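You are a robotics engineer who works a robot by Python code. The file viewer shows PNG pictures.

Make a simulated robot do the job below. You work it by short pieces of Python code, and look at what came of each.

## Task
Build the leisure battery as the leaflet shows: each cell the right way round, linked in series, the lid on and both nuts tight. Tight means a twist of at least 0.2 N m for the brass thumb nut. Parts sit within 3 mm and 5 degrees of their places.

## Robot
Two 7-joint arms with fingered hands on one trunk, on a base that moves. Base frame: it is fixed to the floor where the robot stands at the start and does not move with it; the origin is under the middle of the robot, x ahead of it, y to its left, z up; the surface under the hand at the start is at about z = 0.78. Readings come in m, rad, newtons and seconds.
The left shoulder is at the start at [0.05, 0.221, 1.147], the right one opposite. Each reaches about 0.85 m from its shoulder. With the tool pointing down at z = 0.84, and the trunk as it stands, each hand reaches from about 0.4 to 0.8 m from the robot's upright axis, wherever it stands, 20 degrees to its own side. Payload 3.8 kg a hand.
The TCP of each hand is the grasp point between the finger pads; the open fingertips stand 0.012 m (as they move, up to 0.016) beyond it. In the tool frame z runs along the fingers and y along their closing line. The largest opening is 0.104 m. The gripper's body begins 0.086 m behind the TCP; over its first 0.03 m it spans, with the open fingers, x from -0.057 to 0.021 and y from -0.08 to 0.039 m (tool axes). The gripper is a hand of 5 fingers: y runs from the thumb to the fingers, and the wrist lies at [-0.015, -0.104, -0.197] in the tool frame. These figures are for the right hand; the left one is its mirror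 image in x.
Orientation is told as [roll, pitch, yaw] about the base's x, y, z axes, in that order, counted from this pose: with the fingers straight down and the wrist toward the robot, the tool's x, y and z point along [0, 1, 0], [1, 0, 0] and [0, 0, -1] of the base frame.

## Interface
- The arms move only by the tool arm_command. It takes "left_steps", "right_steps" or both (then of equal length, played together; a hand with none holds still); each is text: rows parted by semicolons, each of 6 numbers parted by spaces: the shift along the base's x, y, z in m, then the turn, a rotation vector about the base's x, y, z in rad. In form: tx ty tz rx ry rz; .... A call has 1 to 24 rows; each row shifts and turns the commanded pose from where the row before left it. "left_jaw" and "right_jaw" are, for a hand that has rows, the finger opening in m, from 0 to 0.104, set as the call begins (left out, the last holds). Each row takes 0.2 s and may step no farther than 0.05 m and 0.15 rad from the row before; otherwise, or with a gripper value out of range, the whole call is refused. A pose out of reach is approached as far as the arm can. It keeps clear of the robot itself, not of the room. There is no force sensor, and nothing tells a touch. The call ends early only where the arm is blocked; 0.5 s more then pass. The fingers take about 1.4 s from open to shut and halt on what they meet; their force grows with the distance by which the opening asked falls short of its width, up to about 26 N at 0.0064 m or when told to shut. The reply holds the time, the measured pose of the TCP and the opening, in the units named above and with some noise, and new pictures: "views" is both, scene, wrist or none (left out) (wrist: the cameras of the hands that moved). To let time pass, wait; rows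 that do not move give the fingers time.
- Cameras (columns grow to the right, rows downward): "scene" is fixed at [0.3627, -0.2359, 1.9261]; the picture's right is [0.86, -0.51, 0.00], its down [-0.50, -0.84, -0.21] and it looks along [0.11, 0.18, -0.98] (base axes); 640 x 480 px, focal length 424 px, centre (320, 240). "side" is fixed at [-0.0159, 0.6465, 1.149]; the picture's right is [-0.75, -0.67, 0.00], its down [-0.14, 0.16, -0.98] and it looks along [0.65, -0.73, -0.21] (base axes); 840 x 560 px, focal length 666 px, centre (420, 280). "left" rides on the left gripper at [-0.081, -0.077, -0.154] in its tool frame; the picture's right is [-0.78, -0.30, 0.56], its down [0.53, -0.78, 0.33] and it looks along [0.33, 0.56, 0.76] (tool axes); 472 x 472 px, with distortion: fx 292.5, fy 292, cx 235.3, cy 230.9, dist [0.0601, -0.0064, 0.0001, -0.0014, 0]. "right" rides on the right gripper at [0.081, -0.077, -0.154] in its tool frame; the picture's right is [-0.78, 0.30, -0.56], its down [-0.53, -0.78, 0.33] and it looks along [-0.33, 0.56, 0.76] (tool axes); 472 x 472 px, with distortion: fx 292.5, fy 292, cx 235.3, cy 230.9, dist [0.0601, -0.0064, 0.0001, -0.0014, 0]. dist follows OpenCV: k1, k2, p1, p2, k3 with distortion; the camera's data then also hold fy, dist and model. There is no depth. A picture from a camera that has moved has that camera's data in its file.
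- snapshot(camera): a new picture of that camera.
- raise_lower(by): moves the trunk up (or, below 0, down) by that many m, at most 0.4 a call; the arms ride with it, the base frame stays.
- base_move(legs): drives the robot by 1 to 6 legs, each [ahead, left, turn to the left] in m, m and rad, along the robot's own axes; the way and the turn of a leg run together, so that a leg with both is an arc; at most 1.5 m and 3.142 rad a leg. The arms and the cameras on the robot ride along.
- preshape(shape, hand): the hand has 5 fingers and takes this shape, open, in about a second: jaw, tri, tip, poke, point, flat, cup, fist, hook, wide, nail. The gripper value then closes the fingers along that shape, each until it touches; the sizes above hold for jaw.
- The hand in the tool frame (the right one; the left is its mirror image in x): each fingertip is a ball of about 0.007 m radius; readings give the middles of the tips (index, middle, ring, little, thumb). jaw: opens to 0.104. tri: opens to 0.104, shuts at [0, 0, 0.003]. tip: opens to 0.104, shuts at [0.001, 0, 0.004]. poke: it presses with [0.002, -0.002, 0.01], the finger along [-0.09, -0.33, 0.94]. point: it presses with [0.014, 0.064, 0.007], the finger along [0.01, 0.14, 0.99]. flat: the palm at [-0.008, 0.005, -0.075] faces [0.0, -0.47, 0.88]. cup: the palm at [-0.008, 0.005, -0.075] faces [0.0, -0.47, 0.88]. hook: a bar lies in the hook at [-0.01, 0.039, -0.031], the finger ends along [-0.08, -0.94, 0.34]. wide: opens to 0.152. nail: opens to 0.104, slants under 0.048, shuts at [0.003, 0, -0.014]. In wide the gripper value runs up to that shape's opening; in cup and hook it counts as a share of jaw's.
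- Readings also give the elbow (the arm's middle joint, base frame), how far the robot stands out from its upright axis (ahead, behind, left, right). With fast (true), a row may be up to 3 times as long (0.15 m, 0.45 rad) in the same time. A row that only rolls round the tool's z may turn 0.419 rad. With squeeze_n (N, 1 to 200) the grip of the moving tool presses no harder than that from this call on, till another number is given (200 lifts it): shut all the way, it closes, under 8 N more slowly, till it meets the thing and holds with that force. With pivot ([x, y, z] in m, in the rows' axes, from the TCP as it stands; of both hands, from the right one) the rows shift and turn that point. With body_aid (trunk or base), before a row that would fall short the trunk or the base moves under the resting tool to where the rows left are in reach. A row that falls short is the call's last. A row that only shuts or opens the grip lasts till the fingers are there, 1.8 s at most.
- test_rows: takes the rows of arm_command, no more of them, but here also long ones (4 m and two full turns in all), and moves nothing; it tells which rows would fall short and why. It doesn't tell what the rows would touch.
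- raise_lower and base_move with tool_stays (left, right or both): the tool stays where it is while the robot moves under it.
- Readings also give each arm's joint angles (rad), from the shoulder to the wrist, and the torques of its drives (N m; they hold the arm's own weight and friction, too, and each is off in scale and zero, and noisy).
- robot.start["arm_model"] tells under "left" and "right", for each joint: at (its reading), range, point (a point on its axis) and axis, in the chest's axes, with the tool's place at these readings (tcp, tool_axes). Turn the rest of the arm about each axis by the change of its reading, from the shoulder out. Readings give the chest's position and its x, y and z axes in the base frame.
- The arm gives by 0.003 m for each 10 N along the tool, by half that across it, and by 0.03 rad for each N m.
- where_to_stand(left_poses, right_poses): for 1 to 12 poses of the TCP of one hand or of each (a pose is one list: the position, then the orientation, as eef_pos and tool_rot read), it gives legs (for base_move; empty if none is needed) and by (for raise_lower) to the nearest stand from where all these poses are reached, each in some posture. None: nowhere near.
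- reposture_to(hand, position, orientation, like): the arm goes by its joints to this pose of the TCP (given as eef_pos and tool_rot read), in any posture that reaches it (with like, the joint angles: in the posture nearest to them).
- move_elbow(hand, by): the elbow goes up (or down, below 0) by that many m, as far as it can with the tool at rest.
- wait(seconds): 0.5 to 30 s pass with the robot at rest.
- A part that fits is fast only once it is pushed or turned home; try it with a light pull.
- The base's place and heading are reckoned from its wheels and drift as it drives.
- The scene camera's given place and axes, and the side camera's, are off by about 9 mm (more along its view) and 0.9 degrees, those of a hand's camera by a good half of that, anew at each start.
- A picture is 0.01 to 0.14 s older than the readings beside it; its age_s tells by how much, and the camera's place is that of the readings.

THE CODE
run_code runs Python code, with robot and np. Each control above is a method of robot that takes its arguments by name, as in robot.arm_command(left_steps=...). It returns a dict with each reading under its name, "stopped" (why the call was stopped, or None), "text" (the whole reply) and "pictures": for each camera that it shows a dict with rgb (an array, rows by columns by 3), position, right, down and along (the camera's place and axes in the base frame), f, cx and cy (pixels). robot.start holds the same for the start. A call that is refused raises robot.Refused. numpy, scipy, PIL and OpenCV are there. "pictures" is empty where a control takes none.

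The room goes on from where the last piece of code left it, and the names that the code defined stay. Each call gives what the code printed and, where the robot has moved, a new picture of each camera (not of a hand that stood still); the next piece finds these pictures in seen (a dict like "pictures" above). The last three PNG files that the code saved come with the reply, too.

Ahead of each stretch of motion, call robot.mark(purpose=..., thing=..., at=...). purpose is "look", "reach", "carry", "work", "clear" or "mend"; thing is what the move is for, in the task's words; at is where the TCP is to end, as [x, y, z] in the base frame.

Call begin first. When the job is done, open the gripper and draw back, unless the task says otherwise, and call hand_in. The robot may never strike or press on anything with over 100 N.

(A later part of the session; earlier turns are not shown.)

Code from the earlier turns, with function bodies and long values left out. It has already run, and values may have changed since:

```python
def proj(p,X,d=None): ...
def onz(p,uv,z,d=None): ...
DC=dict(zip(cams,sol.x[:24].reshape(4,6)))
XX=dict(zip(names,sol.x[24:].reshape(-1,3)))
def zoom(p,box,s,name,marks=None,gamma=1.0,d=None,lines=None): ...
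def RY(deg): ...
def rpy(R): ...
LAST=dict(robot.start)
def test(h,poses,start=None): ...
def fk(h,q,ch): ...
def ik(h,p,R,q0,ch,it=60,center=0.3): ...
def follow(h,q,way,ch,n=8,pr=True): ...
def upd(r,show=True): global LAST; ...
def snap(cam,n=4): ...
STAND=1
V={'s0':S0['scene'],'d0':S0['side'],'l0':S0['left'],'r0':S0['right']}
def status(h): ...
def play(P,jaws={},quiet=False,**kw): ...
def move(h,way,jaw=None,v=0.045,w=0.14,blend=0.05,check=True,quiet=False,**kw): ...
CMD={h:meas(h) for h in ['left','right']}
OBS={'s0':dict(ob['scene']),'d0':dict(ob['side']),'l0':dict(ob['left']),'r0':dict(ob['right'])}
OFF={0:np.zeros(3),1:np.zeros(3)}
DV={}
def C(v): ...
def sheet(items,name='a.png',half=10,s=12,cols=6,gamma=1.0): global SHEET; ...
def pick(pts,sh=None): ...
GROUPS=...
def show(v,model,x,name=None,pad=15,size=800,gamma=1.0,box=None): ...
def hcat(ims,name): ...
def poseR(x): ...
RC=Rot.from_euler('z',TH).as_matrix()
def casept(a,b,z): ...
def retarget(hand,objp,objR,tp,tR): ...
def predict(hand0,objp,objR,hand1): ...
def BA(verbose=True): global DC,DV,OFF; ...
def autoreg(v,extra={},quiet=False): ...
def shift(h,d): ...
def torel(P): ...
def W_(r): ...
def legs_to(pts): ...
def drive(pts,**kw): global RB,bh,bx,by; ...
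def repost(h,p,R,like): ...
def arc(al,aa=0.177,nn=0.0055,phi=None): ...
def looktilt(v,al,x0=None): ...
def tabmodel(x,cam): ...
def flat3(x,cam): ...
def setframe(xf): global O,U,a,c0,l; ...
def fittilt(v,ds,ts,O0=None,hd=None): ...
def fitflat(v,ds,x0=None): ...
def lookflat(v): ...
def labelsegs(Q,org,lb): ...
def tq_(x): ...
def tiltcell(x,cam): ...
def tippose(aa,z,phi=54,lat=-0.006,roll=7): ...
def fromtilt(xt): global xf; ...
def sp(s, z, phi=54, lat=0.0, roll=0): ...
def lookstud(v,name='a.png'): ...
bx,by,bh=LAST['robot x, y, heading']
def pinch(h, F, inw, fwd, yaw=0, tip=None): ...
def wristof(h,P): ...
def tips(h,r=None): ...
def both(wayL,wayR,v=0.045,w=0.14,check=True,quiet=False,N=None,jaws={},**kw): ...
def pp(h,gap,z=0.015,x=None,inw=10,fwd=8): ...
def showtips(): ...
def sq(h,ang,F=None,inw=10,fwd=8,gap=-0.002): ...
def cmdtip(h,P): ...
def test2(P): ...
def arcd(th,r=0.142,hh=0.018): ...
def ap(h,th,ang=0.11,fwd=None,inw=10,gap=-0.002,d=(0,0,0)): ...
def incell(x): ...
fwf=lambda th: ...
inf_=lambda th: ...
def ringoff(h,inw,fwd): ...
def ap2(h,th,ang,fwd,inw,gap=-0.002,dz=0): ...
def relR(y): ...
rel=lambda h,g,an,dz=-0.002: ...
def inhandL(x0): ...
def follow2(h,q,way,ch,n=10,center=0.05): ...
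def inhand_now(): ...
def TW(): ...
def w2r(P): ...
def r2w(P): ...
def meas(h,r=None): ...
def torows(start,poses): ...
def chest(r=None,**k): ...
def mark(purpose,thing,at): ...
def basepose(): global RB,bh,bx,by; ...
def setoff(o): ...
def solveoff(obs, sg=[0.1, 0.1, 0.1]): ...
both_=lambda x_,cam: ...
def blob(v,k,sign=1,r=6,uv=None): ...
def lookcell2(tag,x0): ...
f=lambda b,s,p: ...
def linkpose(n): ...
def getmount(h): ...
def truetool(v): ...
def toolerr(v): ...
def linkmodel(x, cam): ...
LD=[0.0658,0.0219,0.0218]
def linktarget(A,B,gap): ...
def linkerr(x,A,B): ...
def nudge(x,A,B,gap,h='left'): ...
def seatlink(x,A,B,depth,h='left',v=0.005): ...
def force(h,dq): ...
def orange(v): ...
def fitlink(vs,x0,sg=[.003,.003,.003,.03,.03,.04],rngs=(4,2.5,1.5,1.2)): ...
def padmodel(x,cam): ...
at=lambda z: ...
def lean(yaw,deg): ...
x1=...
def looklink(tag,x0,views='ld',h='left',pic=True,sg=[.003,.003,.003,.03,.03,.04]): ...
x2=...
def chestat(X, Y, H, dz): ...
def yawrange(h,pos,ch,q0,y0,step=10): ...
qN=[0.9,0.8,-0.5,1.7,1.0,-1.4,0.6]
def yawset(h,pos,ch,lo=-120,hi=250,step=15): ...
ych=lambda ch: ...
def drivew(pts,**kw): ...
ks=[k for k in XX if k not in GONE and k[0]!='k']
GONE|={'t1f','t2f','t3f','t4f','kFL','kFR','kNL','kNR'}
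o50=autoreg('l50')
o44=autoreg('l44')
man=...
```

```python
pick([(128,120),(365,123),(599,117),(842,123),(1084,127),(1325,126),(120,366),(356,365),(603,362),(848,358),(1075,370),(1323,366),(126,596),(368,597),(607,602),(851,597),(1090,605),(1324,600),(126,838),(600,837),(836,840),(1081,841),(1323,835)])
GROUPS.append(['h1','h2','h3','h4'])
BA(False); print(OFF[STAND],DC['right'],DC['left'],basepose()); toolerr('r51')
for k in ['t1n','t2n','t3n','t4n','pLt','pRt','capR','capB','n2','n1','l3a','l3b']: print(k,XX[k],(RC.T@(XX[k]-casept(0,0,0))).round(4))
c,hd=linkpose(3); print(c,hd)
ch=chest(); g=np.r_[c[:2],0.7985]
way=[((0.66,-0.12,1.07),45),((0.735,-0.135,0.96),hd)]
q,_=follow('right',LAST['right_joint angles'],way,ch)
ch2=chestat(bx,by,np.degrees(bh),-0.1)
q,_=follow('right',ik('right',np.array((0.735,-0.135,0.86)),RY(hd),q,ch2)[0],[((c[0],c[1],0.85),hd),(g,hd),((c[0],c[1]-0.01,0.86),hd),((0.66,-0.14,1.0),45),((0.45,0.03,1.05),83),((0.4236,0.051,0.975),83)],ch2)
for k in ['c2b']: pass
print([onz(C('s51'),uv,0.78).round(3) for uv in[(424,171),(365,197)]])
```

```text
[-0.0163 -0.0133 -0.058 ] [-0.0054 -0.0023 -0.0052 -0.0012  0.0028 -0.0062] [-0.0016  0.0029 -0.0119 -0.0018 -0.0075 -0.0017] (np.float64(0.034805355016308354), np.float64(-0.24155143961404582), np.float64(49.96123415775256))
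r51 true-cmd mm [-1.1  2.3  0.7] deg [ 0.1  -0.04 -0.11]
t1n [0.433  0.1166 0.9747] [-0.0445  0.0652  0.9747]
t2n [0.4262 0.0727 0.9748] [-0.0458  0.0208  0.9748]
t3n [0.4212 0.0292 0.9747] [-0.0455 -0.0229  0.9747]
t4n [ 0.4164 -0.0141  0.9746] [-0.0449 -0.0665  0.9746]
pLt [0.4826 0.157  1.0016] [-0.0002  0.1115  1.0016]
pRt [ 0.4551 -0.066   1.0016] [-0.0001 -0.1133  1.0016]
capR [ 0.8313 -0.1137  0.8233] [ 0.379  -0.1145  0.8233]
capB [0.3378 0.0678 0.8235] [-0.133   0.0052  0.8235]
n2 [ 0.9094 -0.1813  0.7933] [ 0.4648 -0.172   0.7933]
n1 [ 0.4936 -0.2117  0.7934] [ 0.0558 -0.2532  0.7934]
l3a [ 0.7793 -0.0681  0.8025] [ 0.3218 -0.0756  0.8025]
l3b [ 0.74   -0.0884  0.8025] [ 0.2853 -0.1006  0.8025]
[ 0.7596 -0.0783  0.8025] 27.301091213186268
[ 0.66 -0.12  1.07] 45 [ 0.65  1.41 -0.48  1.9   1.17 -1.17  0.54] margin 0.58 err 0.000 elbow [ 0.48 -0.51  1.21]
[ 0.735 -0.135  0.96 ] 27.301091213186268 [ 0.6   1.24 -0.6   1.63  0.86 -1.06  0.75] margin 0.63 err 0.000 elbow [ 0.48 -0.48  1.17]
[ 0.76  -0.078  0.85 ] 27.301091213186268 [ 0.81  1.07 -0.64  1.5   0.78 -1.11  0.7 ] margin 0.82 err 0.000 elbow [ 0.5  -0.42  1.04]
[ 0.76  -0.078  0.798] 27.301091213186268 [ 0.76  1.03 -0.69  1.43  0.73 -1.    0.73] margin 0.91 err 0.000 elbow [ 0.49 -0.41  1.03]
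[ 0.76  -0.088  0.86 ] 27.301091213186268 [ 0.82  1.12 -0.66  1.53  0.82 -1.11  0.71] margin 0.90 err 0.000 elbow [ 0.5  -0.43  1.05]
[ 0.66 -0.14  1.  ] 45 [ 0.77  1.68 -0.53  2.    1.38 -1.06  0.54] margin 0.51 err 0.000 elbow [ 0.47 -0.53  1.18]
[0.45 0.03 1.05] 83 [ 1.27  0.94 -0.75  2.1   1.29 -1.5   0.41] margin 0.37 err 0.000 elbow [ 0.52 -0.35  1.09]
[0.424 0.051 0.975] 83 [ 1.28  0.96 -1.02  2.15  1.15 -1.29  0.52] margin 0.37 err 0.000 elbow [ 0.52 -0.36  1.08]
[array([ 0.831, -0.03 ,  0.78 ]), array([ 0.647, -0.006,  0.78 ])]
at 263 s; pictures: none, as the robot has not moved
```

```python
mark('reach','third link',g)
move('right',[((0.68,-0.11,1.06),42),((0.74,-0.125,0.96),hd)],jaw=0.086,quiet=True)
r=upd(robot.raise_lower(by=-0.1)); print(r['stopped'],r['chest position'])
def resync(h,v=None):
    V['tmp']=snap(h,6); DV.pop('tmp',None); CMD[h]=truetool('tmp')
for h in CMD: resync(h); status(h)
V['r52']=snap('right',3); V['d52']=snap('side',2); V['s52']=snap('scene',3); o=autoreg('r52'); toolerr('r52')
zoom(V['r52'],(0,0,472,472),2,'a.png',marks=proj(C('r52'),np.array([XX[k] for k in XX if k not in GONE])))
```

```text
t 268.1 stopped: None
None [0.0719, -0.2149, 1.1495]
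left pos [0.0094 0.3901 0.992 ] rpy [-6.02 -0.06 73.4 ] err mm [0.7 1.3 0.4] deg [-0.01  0.05 -0.14] w 0.0381 
   q [0.148, 1.101, 0.386, 2.087, 0.942, -1.559, 0.691] tq [7.47, 9.33, 7.74, 0.83, -0.68, 0.87, -0.16] elbow [-0.2766, 0.1312, 1.0204]
right pos [ 0.7402 -0.122   0.8597] rpy [-0.11 -0.23 26.99] err mm [ 0.6  1.4 -0.2] deg [-0.15  0.08  0.06] w 0.0846 
   q [0.398, 1.058, -0.155, 1.705, 0.716, -1.216, 0.632] tq [11.13, 13.4, 8.72, 3.56, -0.51, 0.57, 0.17] elbow [0.5127, -0.4117, 1.0064]
r52 reg [ 0.4  0.9 -0.3  1.2  0.3  2. ] {'l3a': 1.1, 'l3b': 0.4}
r52 true-cmd mm [ 0.4  1.3 -0.4] deg [0.07 0.02 0.11]
at 268 s; pictures: scene, right, left, side, a.png
```

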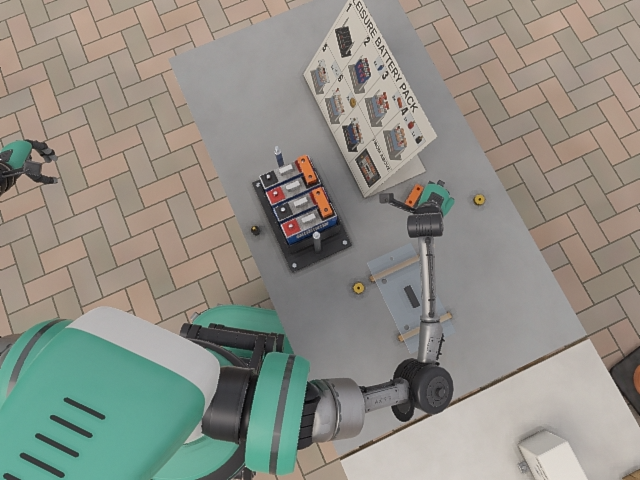

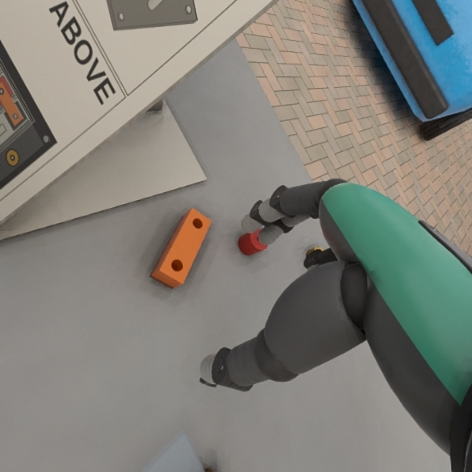

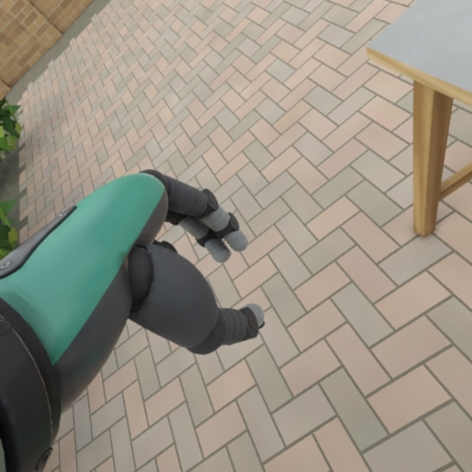

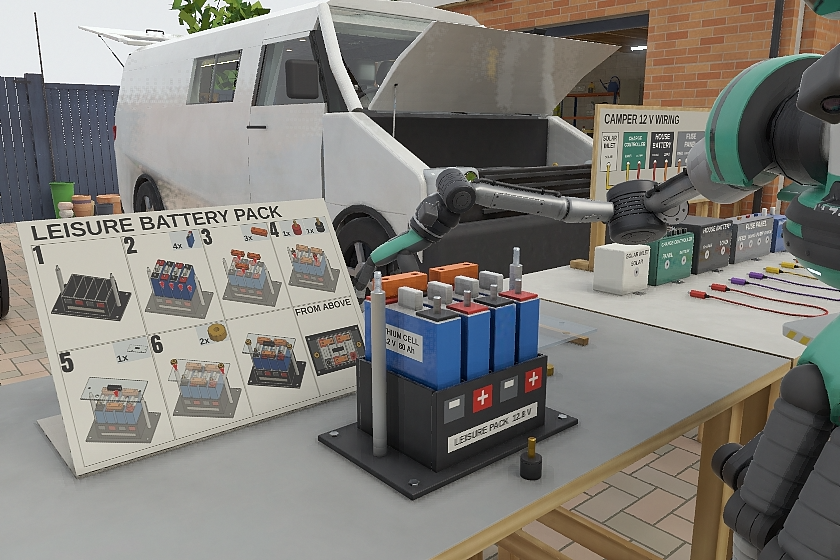

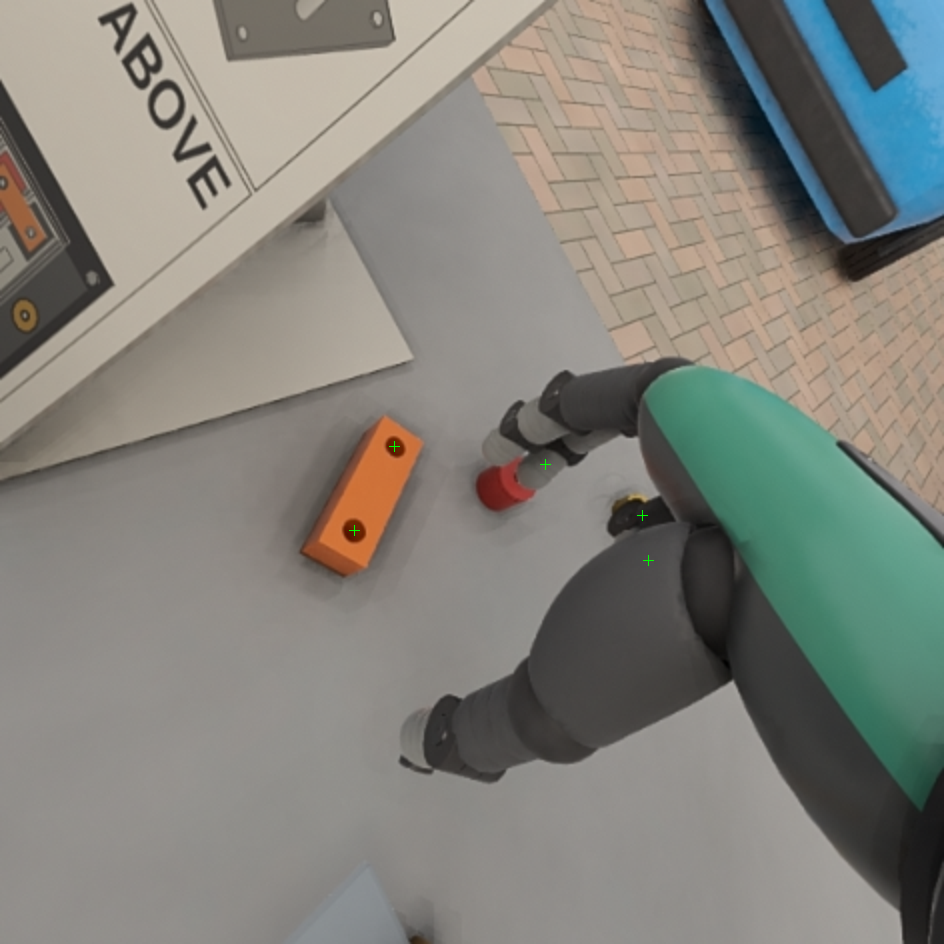

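```python
DV.pop('r52',None)
xl,inf=fitlink(['r52'],[*c[:2],0.802,0,0,np.radians(hd)],[.003,.003,1e-5,1e-5,1e-5,.02],(3,2,1.5,1.2)); print(xl,inf['n'],np.degrees(xl[5])); e=toolerr('r52')
g=np.r_[xl[:2],0.798]-e*[1,1,0]; hd=np.degrees(xl[5])
move('right',[((g[0],g[1],0.835),hd),(g,hd)],v=0.022,blend=0.015)
V['r53']=snap('right',3)
xl2,inf=fitlink(['r53'],xl,[.003,.003,1e-5,1e-5,1e-5,.02],(4,2,1.5,1.2)); tp,tR=truetool('r53'); print(xl2,inf['n'],'in hand',tR.T@(xl2[:3]-tp),LAST['right_fingertips'])
FT=tp+np.array(LAST['right_fingertips'])@tR.T
zoom(V['r53'],(160,180,320,400),5,'a.png',marks=proj(C('r53'),FT),gamma=0.7)
```

```text
[ 0.7596 -0.0798  0.802   0.     -0.      0.4665] {'r52': (243, 234, 0.16)} 26.730212653468
r52 true-cmd mm [0. 0. 0.] deg [-0. -0.  0.]
t 269.7 rows 6
right pos [ 0.7581 -0.0777  0.7959] rpy [-0.11  0.11 26.99] err mm [-1.5  2.1 -2.1] deg [-0.15  0.05  0.26] w 0.0846 
   q [0.567, 0.862, -0.321, 1.456, 0.574, -1.121, 0.579] tq [13.7, 11.72, 7.58, 5.1, -0.43, 0.48, 0.16] elbow [0.5134, -0.3583, 0.9738]
[ 0.7587 -0.0786  0.802  -0.     -0.      0.4672] {'r53': (313, 302, 0.19)} in hand [-0.0009  0.0014 -0.007 ] [[0.009, 0.0477, 0.0037], [-0.009, 0.0494, 0.004], [-0.0243, -0.0068, -0.0543], [-0.0361, -0.0076, -0.0619], [0.0004, -0.0511, 0.0033]]
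at 270 s; pictures: scene, right, side, a.png
```

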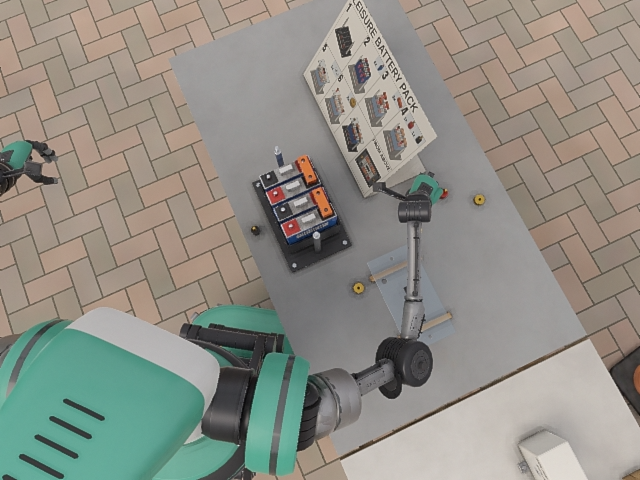

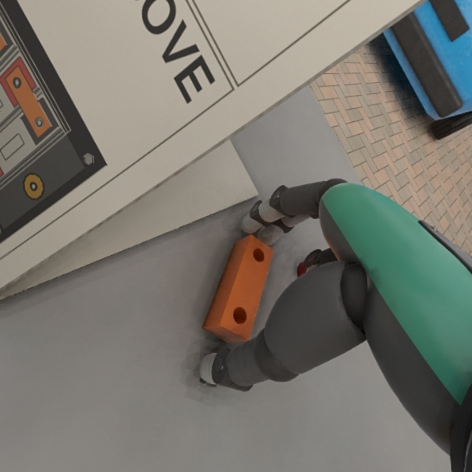

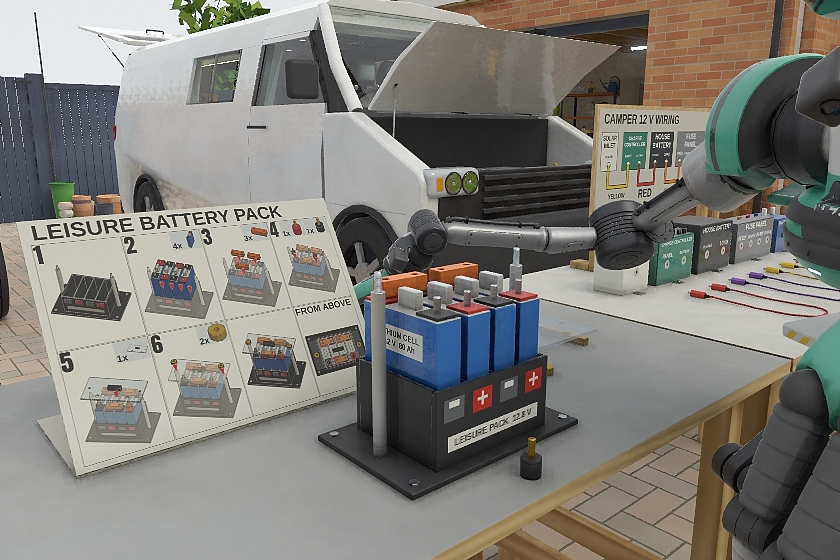

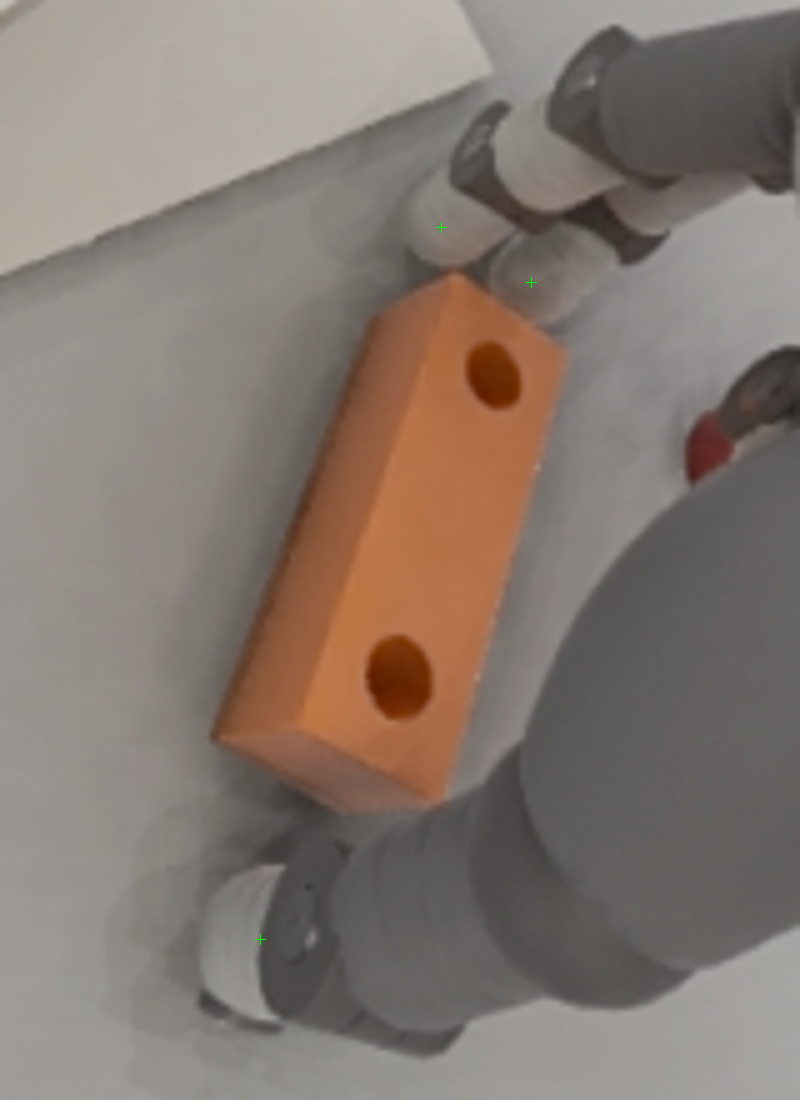

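```python
P0=shift('right',CMD['right'][1]@[-0.0007,0.001,-0.0015])
play({'right':[P0,P0]},{'right':0.0},quiet=True,squeeze_n=14); print(LAST['right_width'],LAST['right_fingertips'],LAST['time'])
GONE|={'l3a','l3b'}
def inlink(tag,x0,h='right'):
    v=h[0]+tag; V[v]=snap(h,3); DV.pop(v,None); x,inf=fitlink([v],x0,[.003,.003,.002,.03,.03,.04]); tp,tR=truetool(v)
    print('link',x[:3],np.degrees(x[3:]).round(2),inf['n'],'in hand',tR.T@(x[:3]-tp),'w',LAST[h+'_width']); return x
x=inlink('54',xl2); show('r54',linkmodel,x,'a.png',size=700,pad=30,gamma=0.7)
```

```text
0.0651 [[0.009, 0.0369, 0.0045], [-0.0091, 0.0403, 0.0032], [-0.0243, -0.0068, -0.0543], [-0.0361, -0.0076, -0.0619], [0.0001, -0.0415, 0.0023]] 270.5
link [ 0.7582 -0.0786  0.8019] [-0.68 -0.01 27.31] {'r54': (287, 271, 0.11)} in hand [ 0.0001 -0.0014 -0.0048] w 0.0651
at 270 s; pictures: scene, right, side, a.png
```

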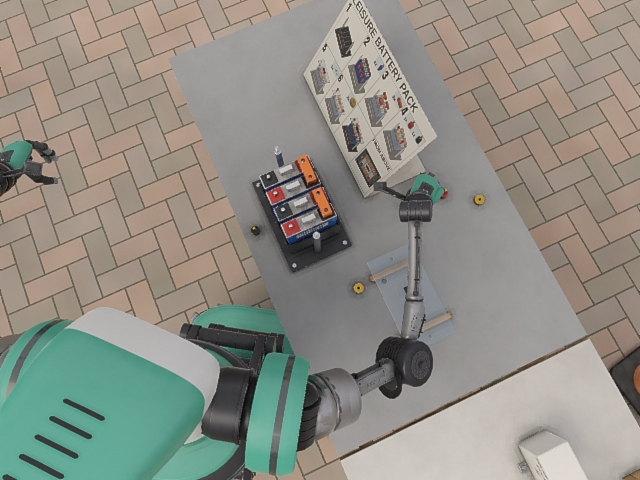

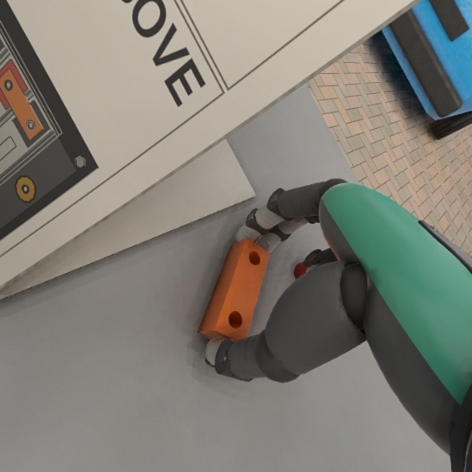

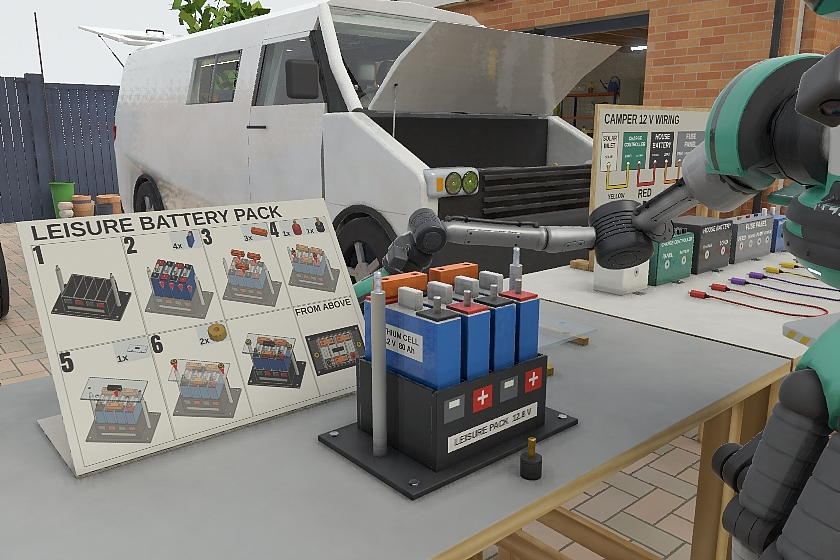

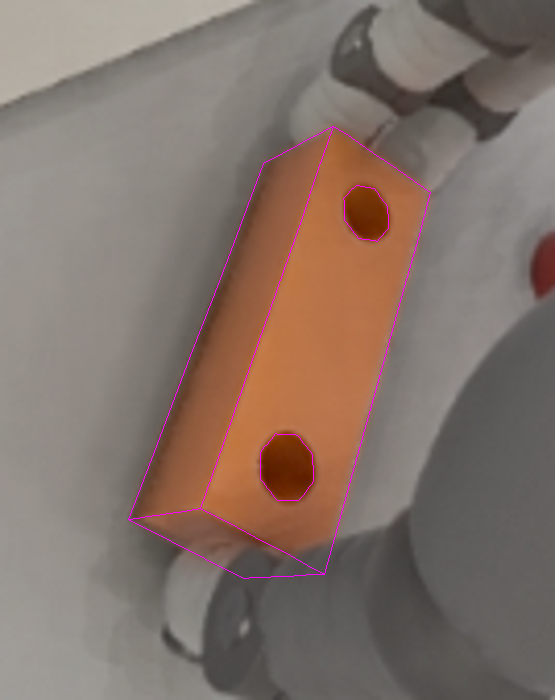

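```python
tp,tR=linktarget('t2n','t3n',0.005)
h0=CMD['right']; p,R=h0
mark('carry','third link',tp-[0,0,0.027])
play({'right':[h0,(p+[0,0,0.01],R),(p+[-0.003,-0.005,0.03],R),(p+[-0.012,-0.02,0.06],R)]},quiet=True); print(LAST['right_width'],LAST['right_fingertips'])
x=inlink('55',predict(h0,x[:3],poseR(x),CMD['right'])); show('r55',linkmodel,x,'a.png',size=700,pad=30,gamma=0.7)
h0=CMD['right']; H=retarget(h0,x[:3],poseR(x),tp,tR); print(H[0],np.degrees(rpy(H[1])))
way=[((0.68,-0.14,0.96),RY(38)),((0.58,-0.07,1.06),RY(60)),(H[0]+[0.01,-0.005,0.05],H[1]),H]
print(test('right',[(np.array(a_),b_) for a_,b_ in way]+[(H[0]-[0,0,0.028],H[1])]).split('\n')[0])
```

```text
0.0605 [[0.0089, 0.0356, 0.004], [-0.0079, 0.0361, 0.0035], [-0.0253, -0.0064, -0.0625], [-0.036, -0.0074, -0.0681], [0.0, -0.0397, 0.003]]
link [ 0.7459 -0.0984  0.8629] [-2.99 -0.9  27.68] {'r55': (270, 249, 0.14)} in hand [ 0.0002 -0.0014 -0.0039] w 0.0605
[0.4264 0.0524 0.9978] [ 2.9767  0.9473 82.4438]
every row is in reach
at 272 s; pictures: scene, right, side, a.png
```

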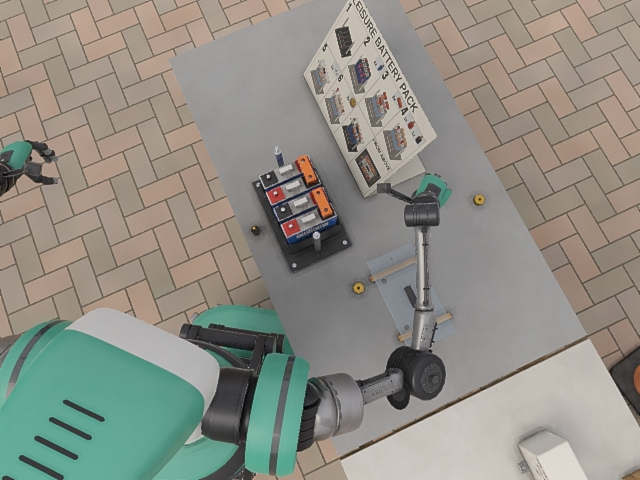

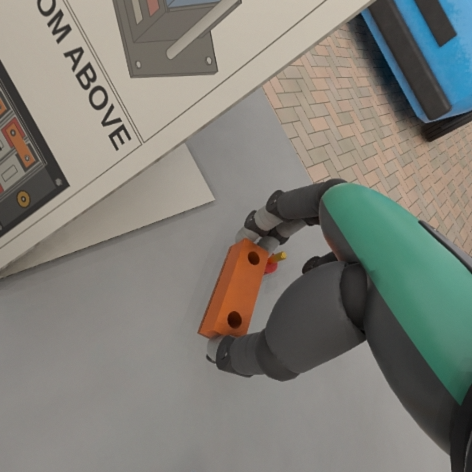

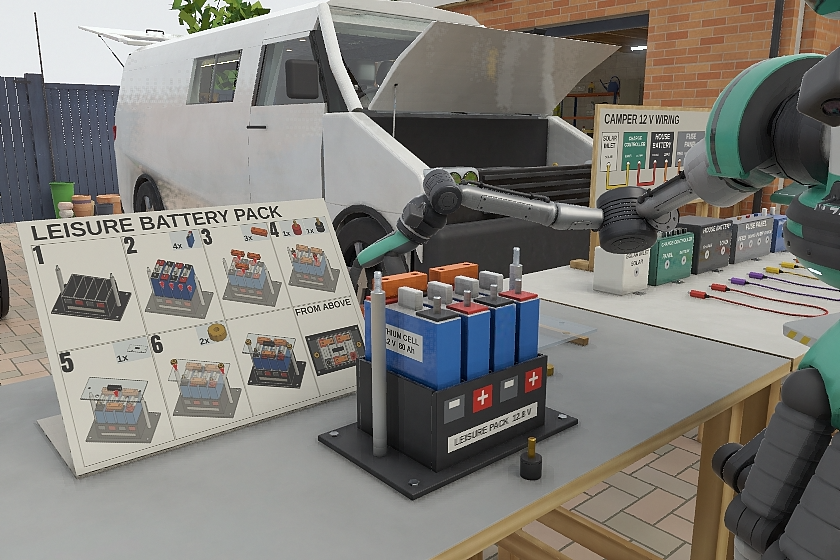

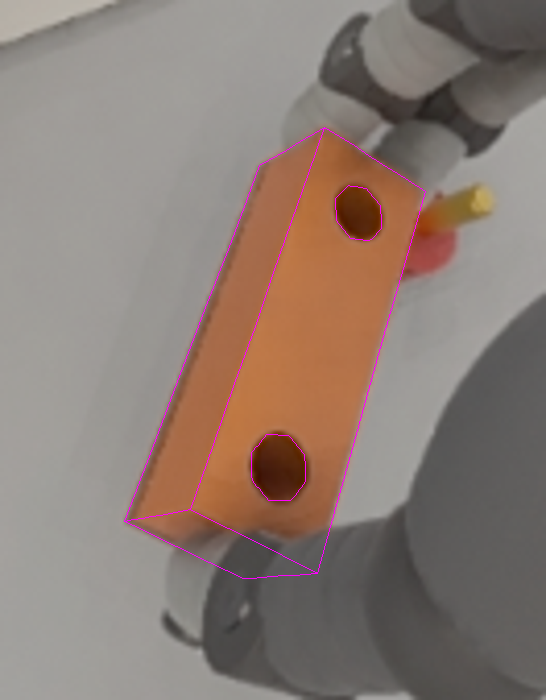

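```python
move('right',way,blend=0.035); upd(robot.wait(seconds=0.5),False)
x=looklink('56',predict(h0,x[:3],poseR(x),CMD['right']),views='rd',h='right'); linkerr(x,'t2n','t3n')
zoom(V['r56'],(0,0,472,472),2.5,'b.png',marks=proj(C('r56'),np.array([XX[k] for k in XX if k not in GONE])),gamma=0.8)
```

```text
t 274.9 rows 13
right pos [0.4252 0.0546 0.9949] rpy [ 3.09  1.26 82.79] err mm [-1.2  2.2 -2.9] deg [-0.3   0.16  0.35] w 0.0609 
   q [0.991, 0.726, -0.595, 2.103, 1.061, -1.59, 0.398] tq [13.72, 4.2, 8.12, 3.06, -0.04, 0.71, 0.16] elbow [0.532, -0.2727, 1.0127]
r56 reg [-0.4  0.3 -0.2 -5.4  3.   0.2] {'bB': 0.1, 'bC': 0.4, 'capB': 0.7, 't4n': 0.0, 'h3': 0.1, 'h4': 0.2}
link [0.4245 0.055  0.9999] [-3.33  0.88 83.41] {'r56': (241, 181, 0.25), 'd56': (131, 99, 0.46)} 
  in hand [ 0.0005 -0.0016 -0.0048] [ -5.6   4.8 -89.2] w 0.0603
hole-stud mm (along,lateral,z) [1.6 3.9 3. ] [1.6 3.7 3.8] tilt [-3.3  0.9]
at 275 s; pictures: scene, right, side, a.png, b.png
```

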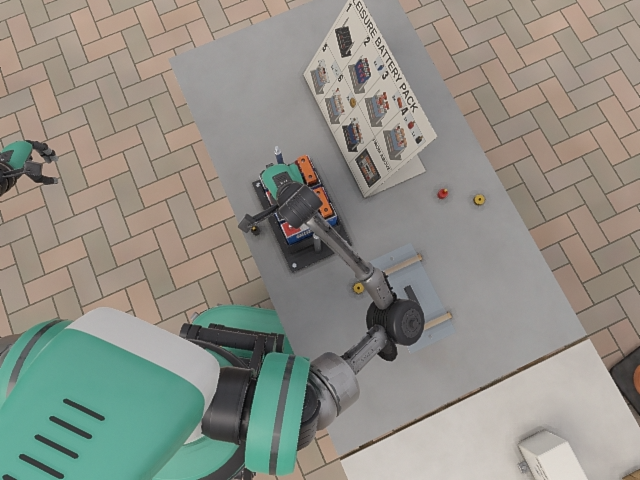

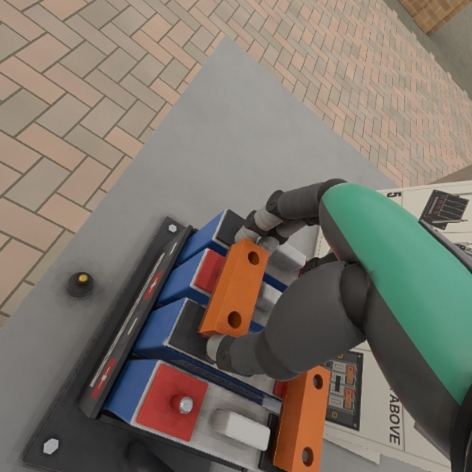

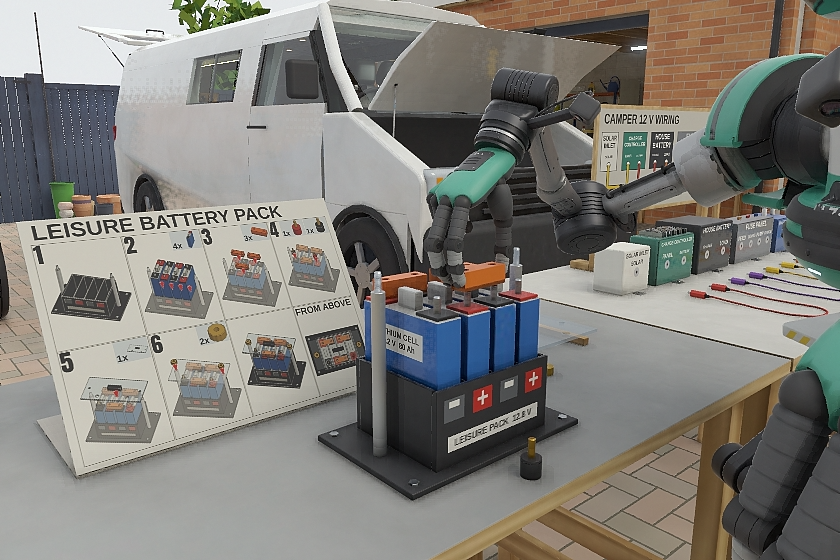

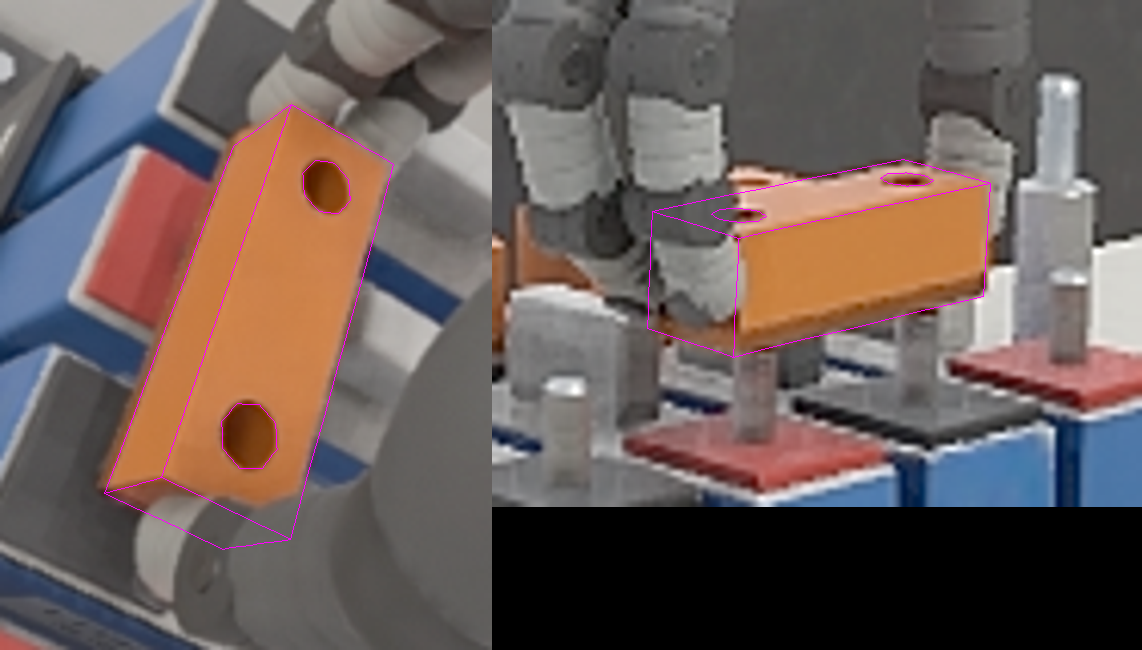

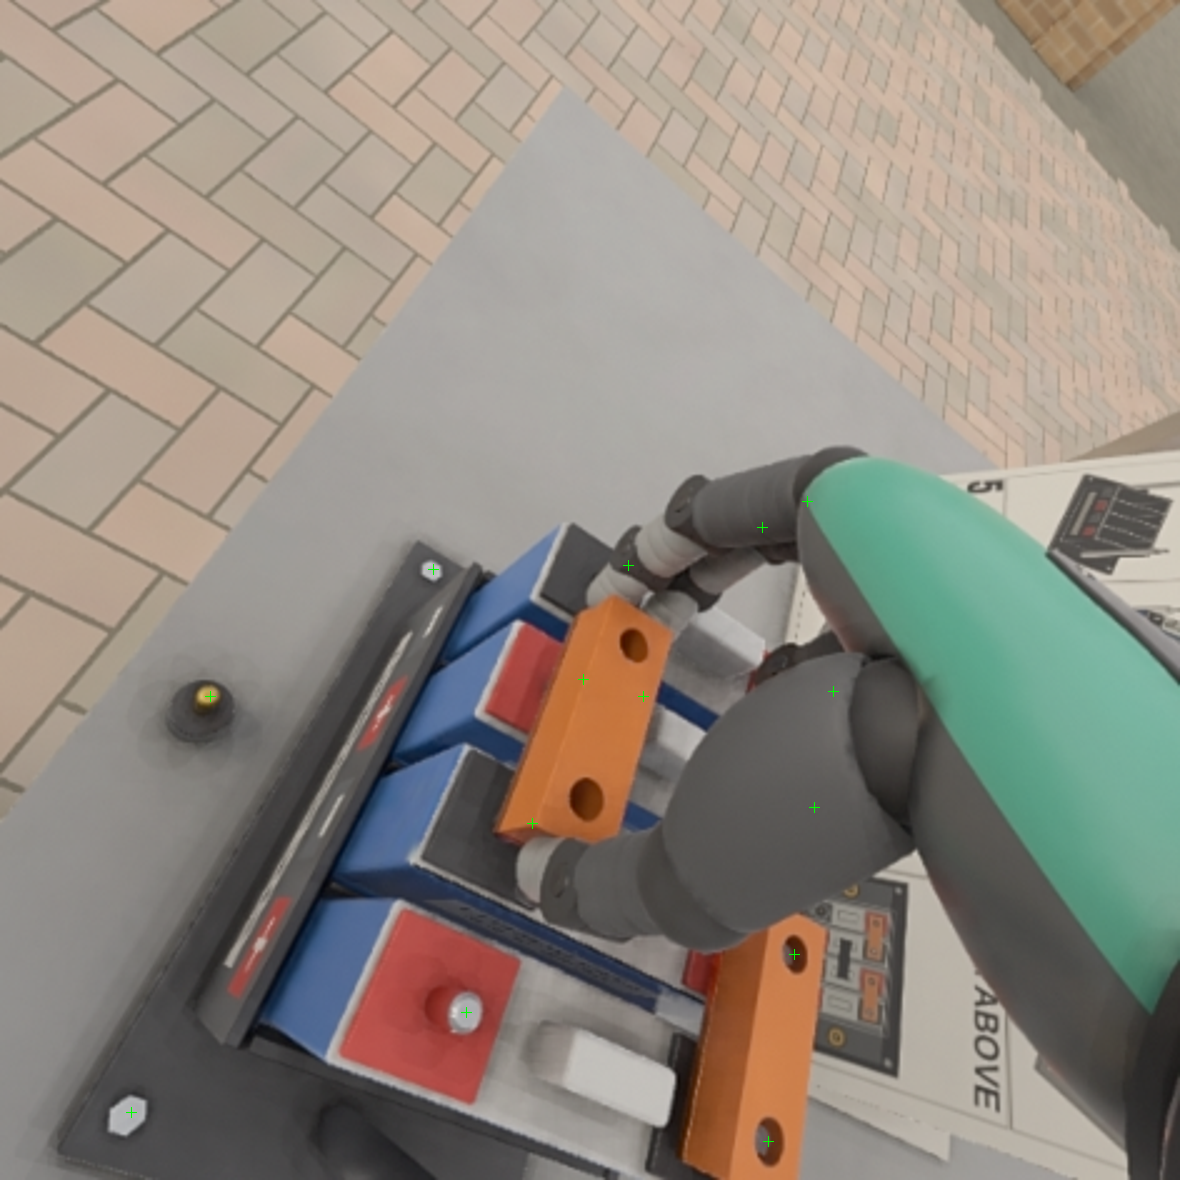

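```python
_lm=linkmodel
def linkmodel(x,cam):
    S=_lm(x,cam); R=poseR(x); e=R.T@(np.array(cam)-x[:3]); a_,b_,z_=LD[0]/2,LD[1]/2,-0.0174
    for A,B,vis in [((-a_,b_),(a_,b_),e[1]>b_),((-a_,-b_),(a_,-b_),e[1]<-b_),((a_,-b_),(a_,b_),e[0]>a_),((-a_,-b_),(-a_,b_),e[0]<-a_)]:
        S.append((x[:3]+R@[*A,z_],x[:3]+R@[*B,z_],bool(vis) and np.linalg.norm(e)>0.4))
    return S
sheet([('r56',k) for k in['bB','bC','capB','t4n','h3','h4']],name='b.png',half=12,s=10,cols=6)
for r0 in(-3,0,2):
    x0=x.copy(); x0[3]=np.radians(r0); xx,inf=fitlink(['r56','d56'],x0,rngs=(2,1.5,1.2,1.2)); print(r0,xx,inf['n']); linkerr(xx,'t2n','t3n')
hcat([show(v,linkmodel,xx,size=650,pad=15,gamma=0.7) for v in['r56','d56']],'a.png')
```

```text
-3 [ 0.4246  0.0552  0.9997 -0.0589  0.0198  1.4527] {'r56': (251, 182, 0.24), 'd56': (161, 115, 0.32)}
hole-stud mm (along,lateral,z) [1.7 4.  2.8] [1.6 3.8 3.7] tilt [-3.4  1.1]
0 [0.4244 0.0551 0.9996 0.0144 0.0175 1.4549] {'r56': (236, 216, 0.13), 'd56': (175, 148, 0.21)}
hole-stud mm (along,lateral,z) [-0.1  3.9  2.7] [-0.1  3.7  3.6] tilt [0.8 1. ]
2 [0.4244 0.0551 0.9997 0.0148 0.0173 1.4549] {'r56': (236, 215, 0.13), 'd56': (175, 148, 0.21)}
hole-stud mm (along,lateral,z) [-0.1  3.9  2.7] [-0.1  3.7  3.6] tilt [0.8 1. ]
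at 275 s; pictures: b.png, a.png
```

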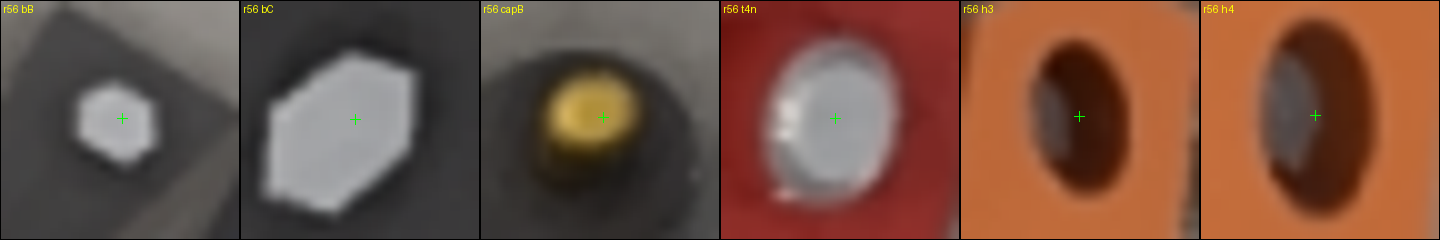

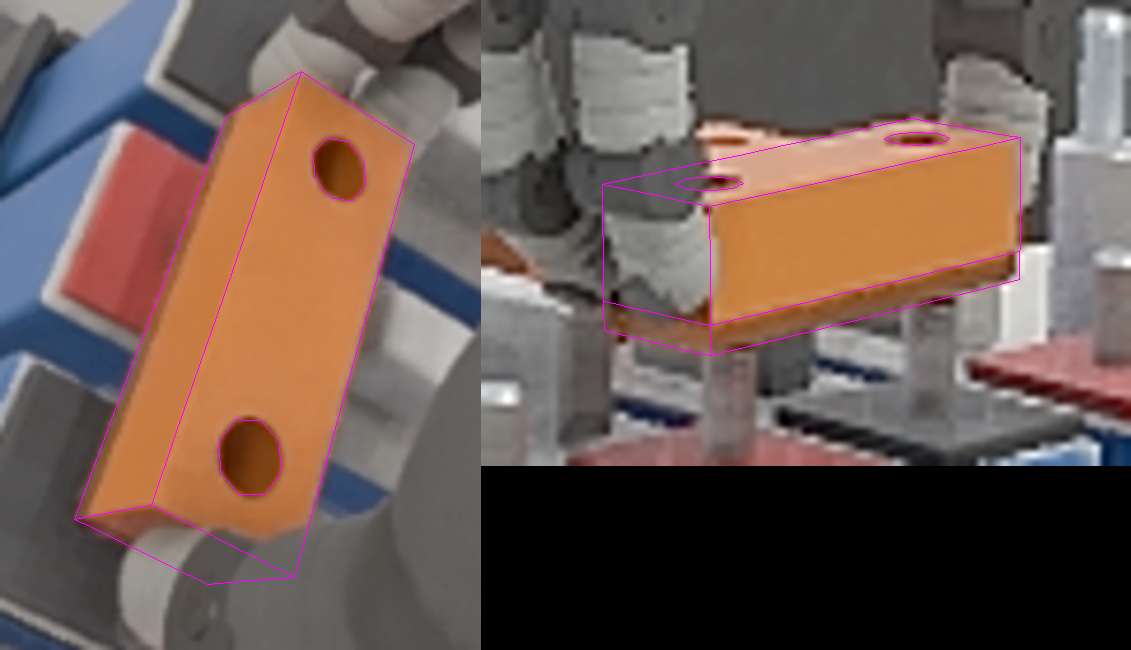

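```python
pick([(117,124),(342,132),(592,110),(834,123),(1080,118),(1318,118)])
BA(False); print(OFF[STAND],DC['right'],DV['r56']); 
x,inf=fitlink(['r56','d56'],xx,rngs=(2,1.5,1.2,1.2)); print(inf['n']); linkerr(x,'t2n','t3n'); toolerr('r56')
x=nudge(x,'t2n','t3n',0.003,'right')
x=looklink('57',x,views='rd',h='right'); er=np.array(linkerr(x,'t2n','t3n'))
```

```text
[-0.0164 -0.014  -0.0575] [-0.0059 -0.0023 -0.0048 -0.0018  0.0025 -0.0062] [-0.0001 -0.0001 -0.0006 -0.0012  0.0003  0.0003]
{'r56': (235, 214, 0.12), 'd56': (174, 151, 0.21)}
hole-stud mm (along,lateral,z) [0.  3.8 2.6] [-0.1  3.6  3.5] tilt [0.7 1.1]
r56 true-cmd mm [-0.8  4.3 -2.7] deg [-0.17  0.25  0.29]
r57 reg [ 0.5  0.6 -1.4  1.2  0.2  0.2] {'bB': 0.1, 'bC': 0.2, 'capB': 0.5, 't4n': 0.1, 'h3': 0.3, 'h4': 0.1}
link [0.4239 0.0498 0.9998] [-0.31  0.36 83.15] {'r57': (231, 215, 0.17), 'd57': (170, 136, 0.26)} 
  in hand [ 0.0014 -0.0018 -0.0049] [ -1.9   2.1 -89.6] w 0.0603
hole-stud mm (along,lateral,z) [ 0.5 -0.9  3. ] [ 0.3 -1.1  3.4] tilt [-0.3  0.4]
at 276 s; pictures: scene, right, side, a.png
```

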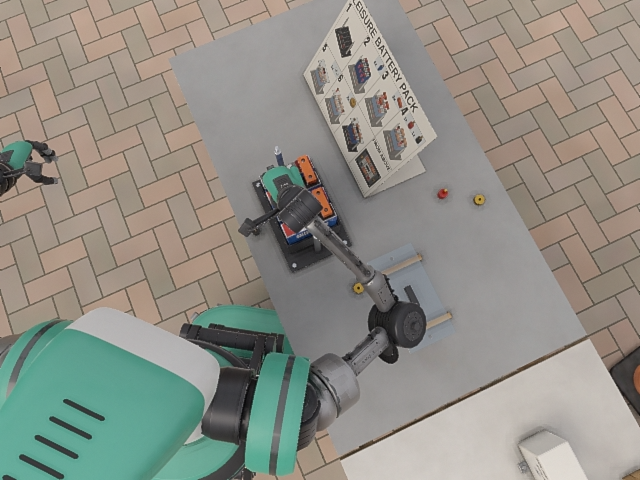

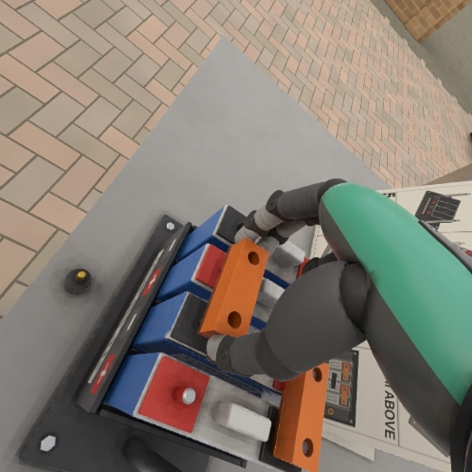

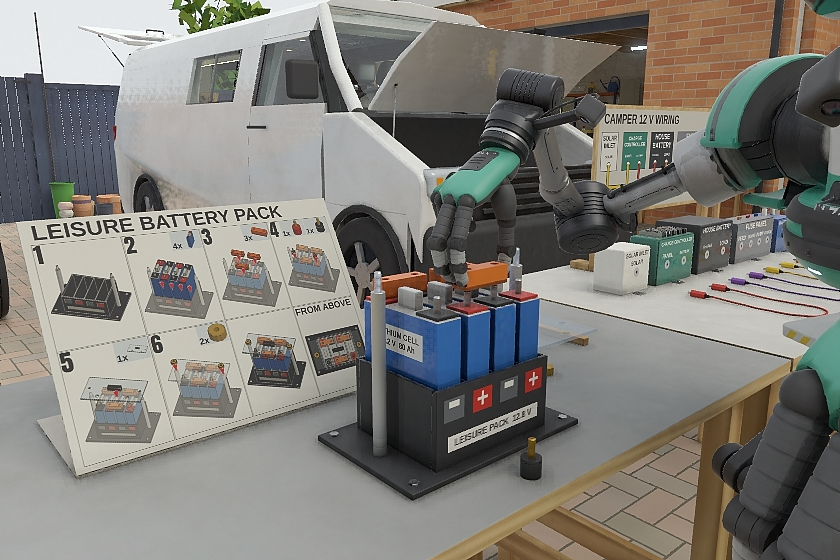

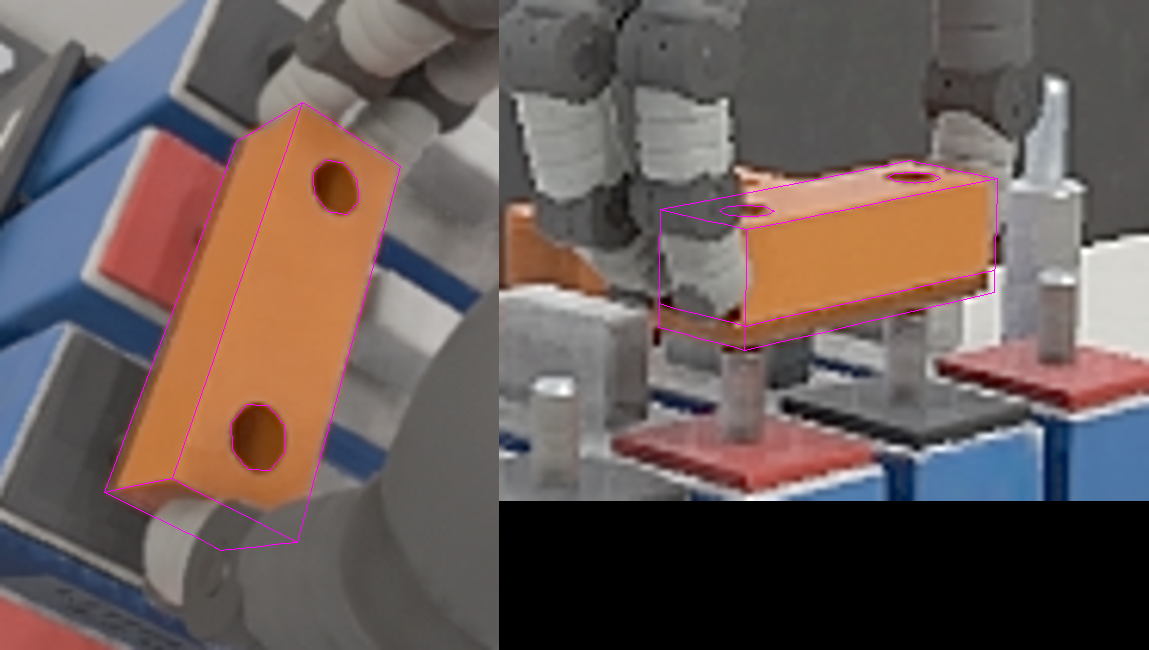

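```python
mark('work','third link',CMD['right'][0]-[0,0,0.022]); tq0=np.array(LAST['right_joint torques']); x[3:5]=0
x=seatlink(x,'t2n','t3n',0.020,'right'); status('right'); print('force',force('right',np.array(LAST['right_joint torques'])-tq0))
x=looklink('58',np.r_[linktarget('t2n','t3n',-0.017)[0],0,0,np.radians(83.2)],views='rd',h='right',sg=[.002,.002,.002,1e-4,1e-4,.01]); linkerr(x,'t2n','t3n')
zoom(V['d58'],(510,425,555,490),12,'b.png',gamma=0.6)
```

```text
right pos [0.4246 0.0504 0.9735] rpy [ 2.18  0.17 82.76] err mm [-0.9  1.5 -0.5] deg [-0.31 -0.03 -0.01] w 0.0603 
   q [0.922, 0.763, -0.599, 2.142, 1.018, -1.525, 0.389] tq [11.71, 5.1, 5.96, 2.12, -0.01, 0.0, 0.05] elbow [0.5294, -0.2923, 1.0054]
force [ 0.  -1.2 -5.4]
r58 reg [ 1.1  0.1  0.   0.  -1.  -0.2] {'bB': 0.4, 'bC': 0.2, 'capB': 0.7, 't4n': 0.1, 'h3': 0.1, 'h4': 0.0}
link [0.4239 0.0511 0.9793] [-0.   -0.   83.13] {'r58': (238, 205, 0.2), 'd58': (165, 153, 0.15)} 
  in hand [ 0.0014 -0.0016 -0.0047] [ -1.8   1.7 -89.6] w 0.0603
hole-stud mm (along,lateral,z) [  0.2   0.5 -17.3] [  0.    0.3 -17.2] tilt [-0. -0.]
at 277 s; pictures: scene, right, side, a.png, b.png
```

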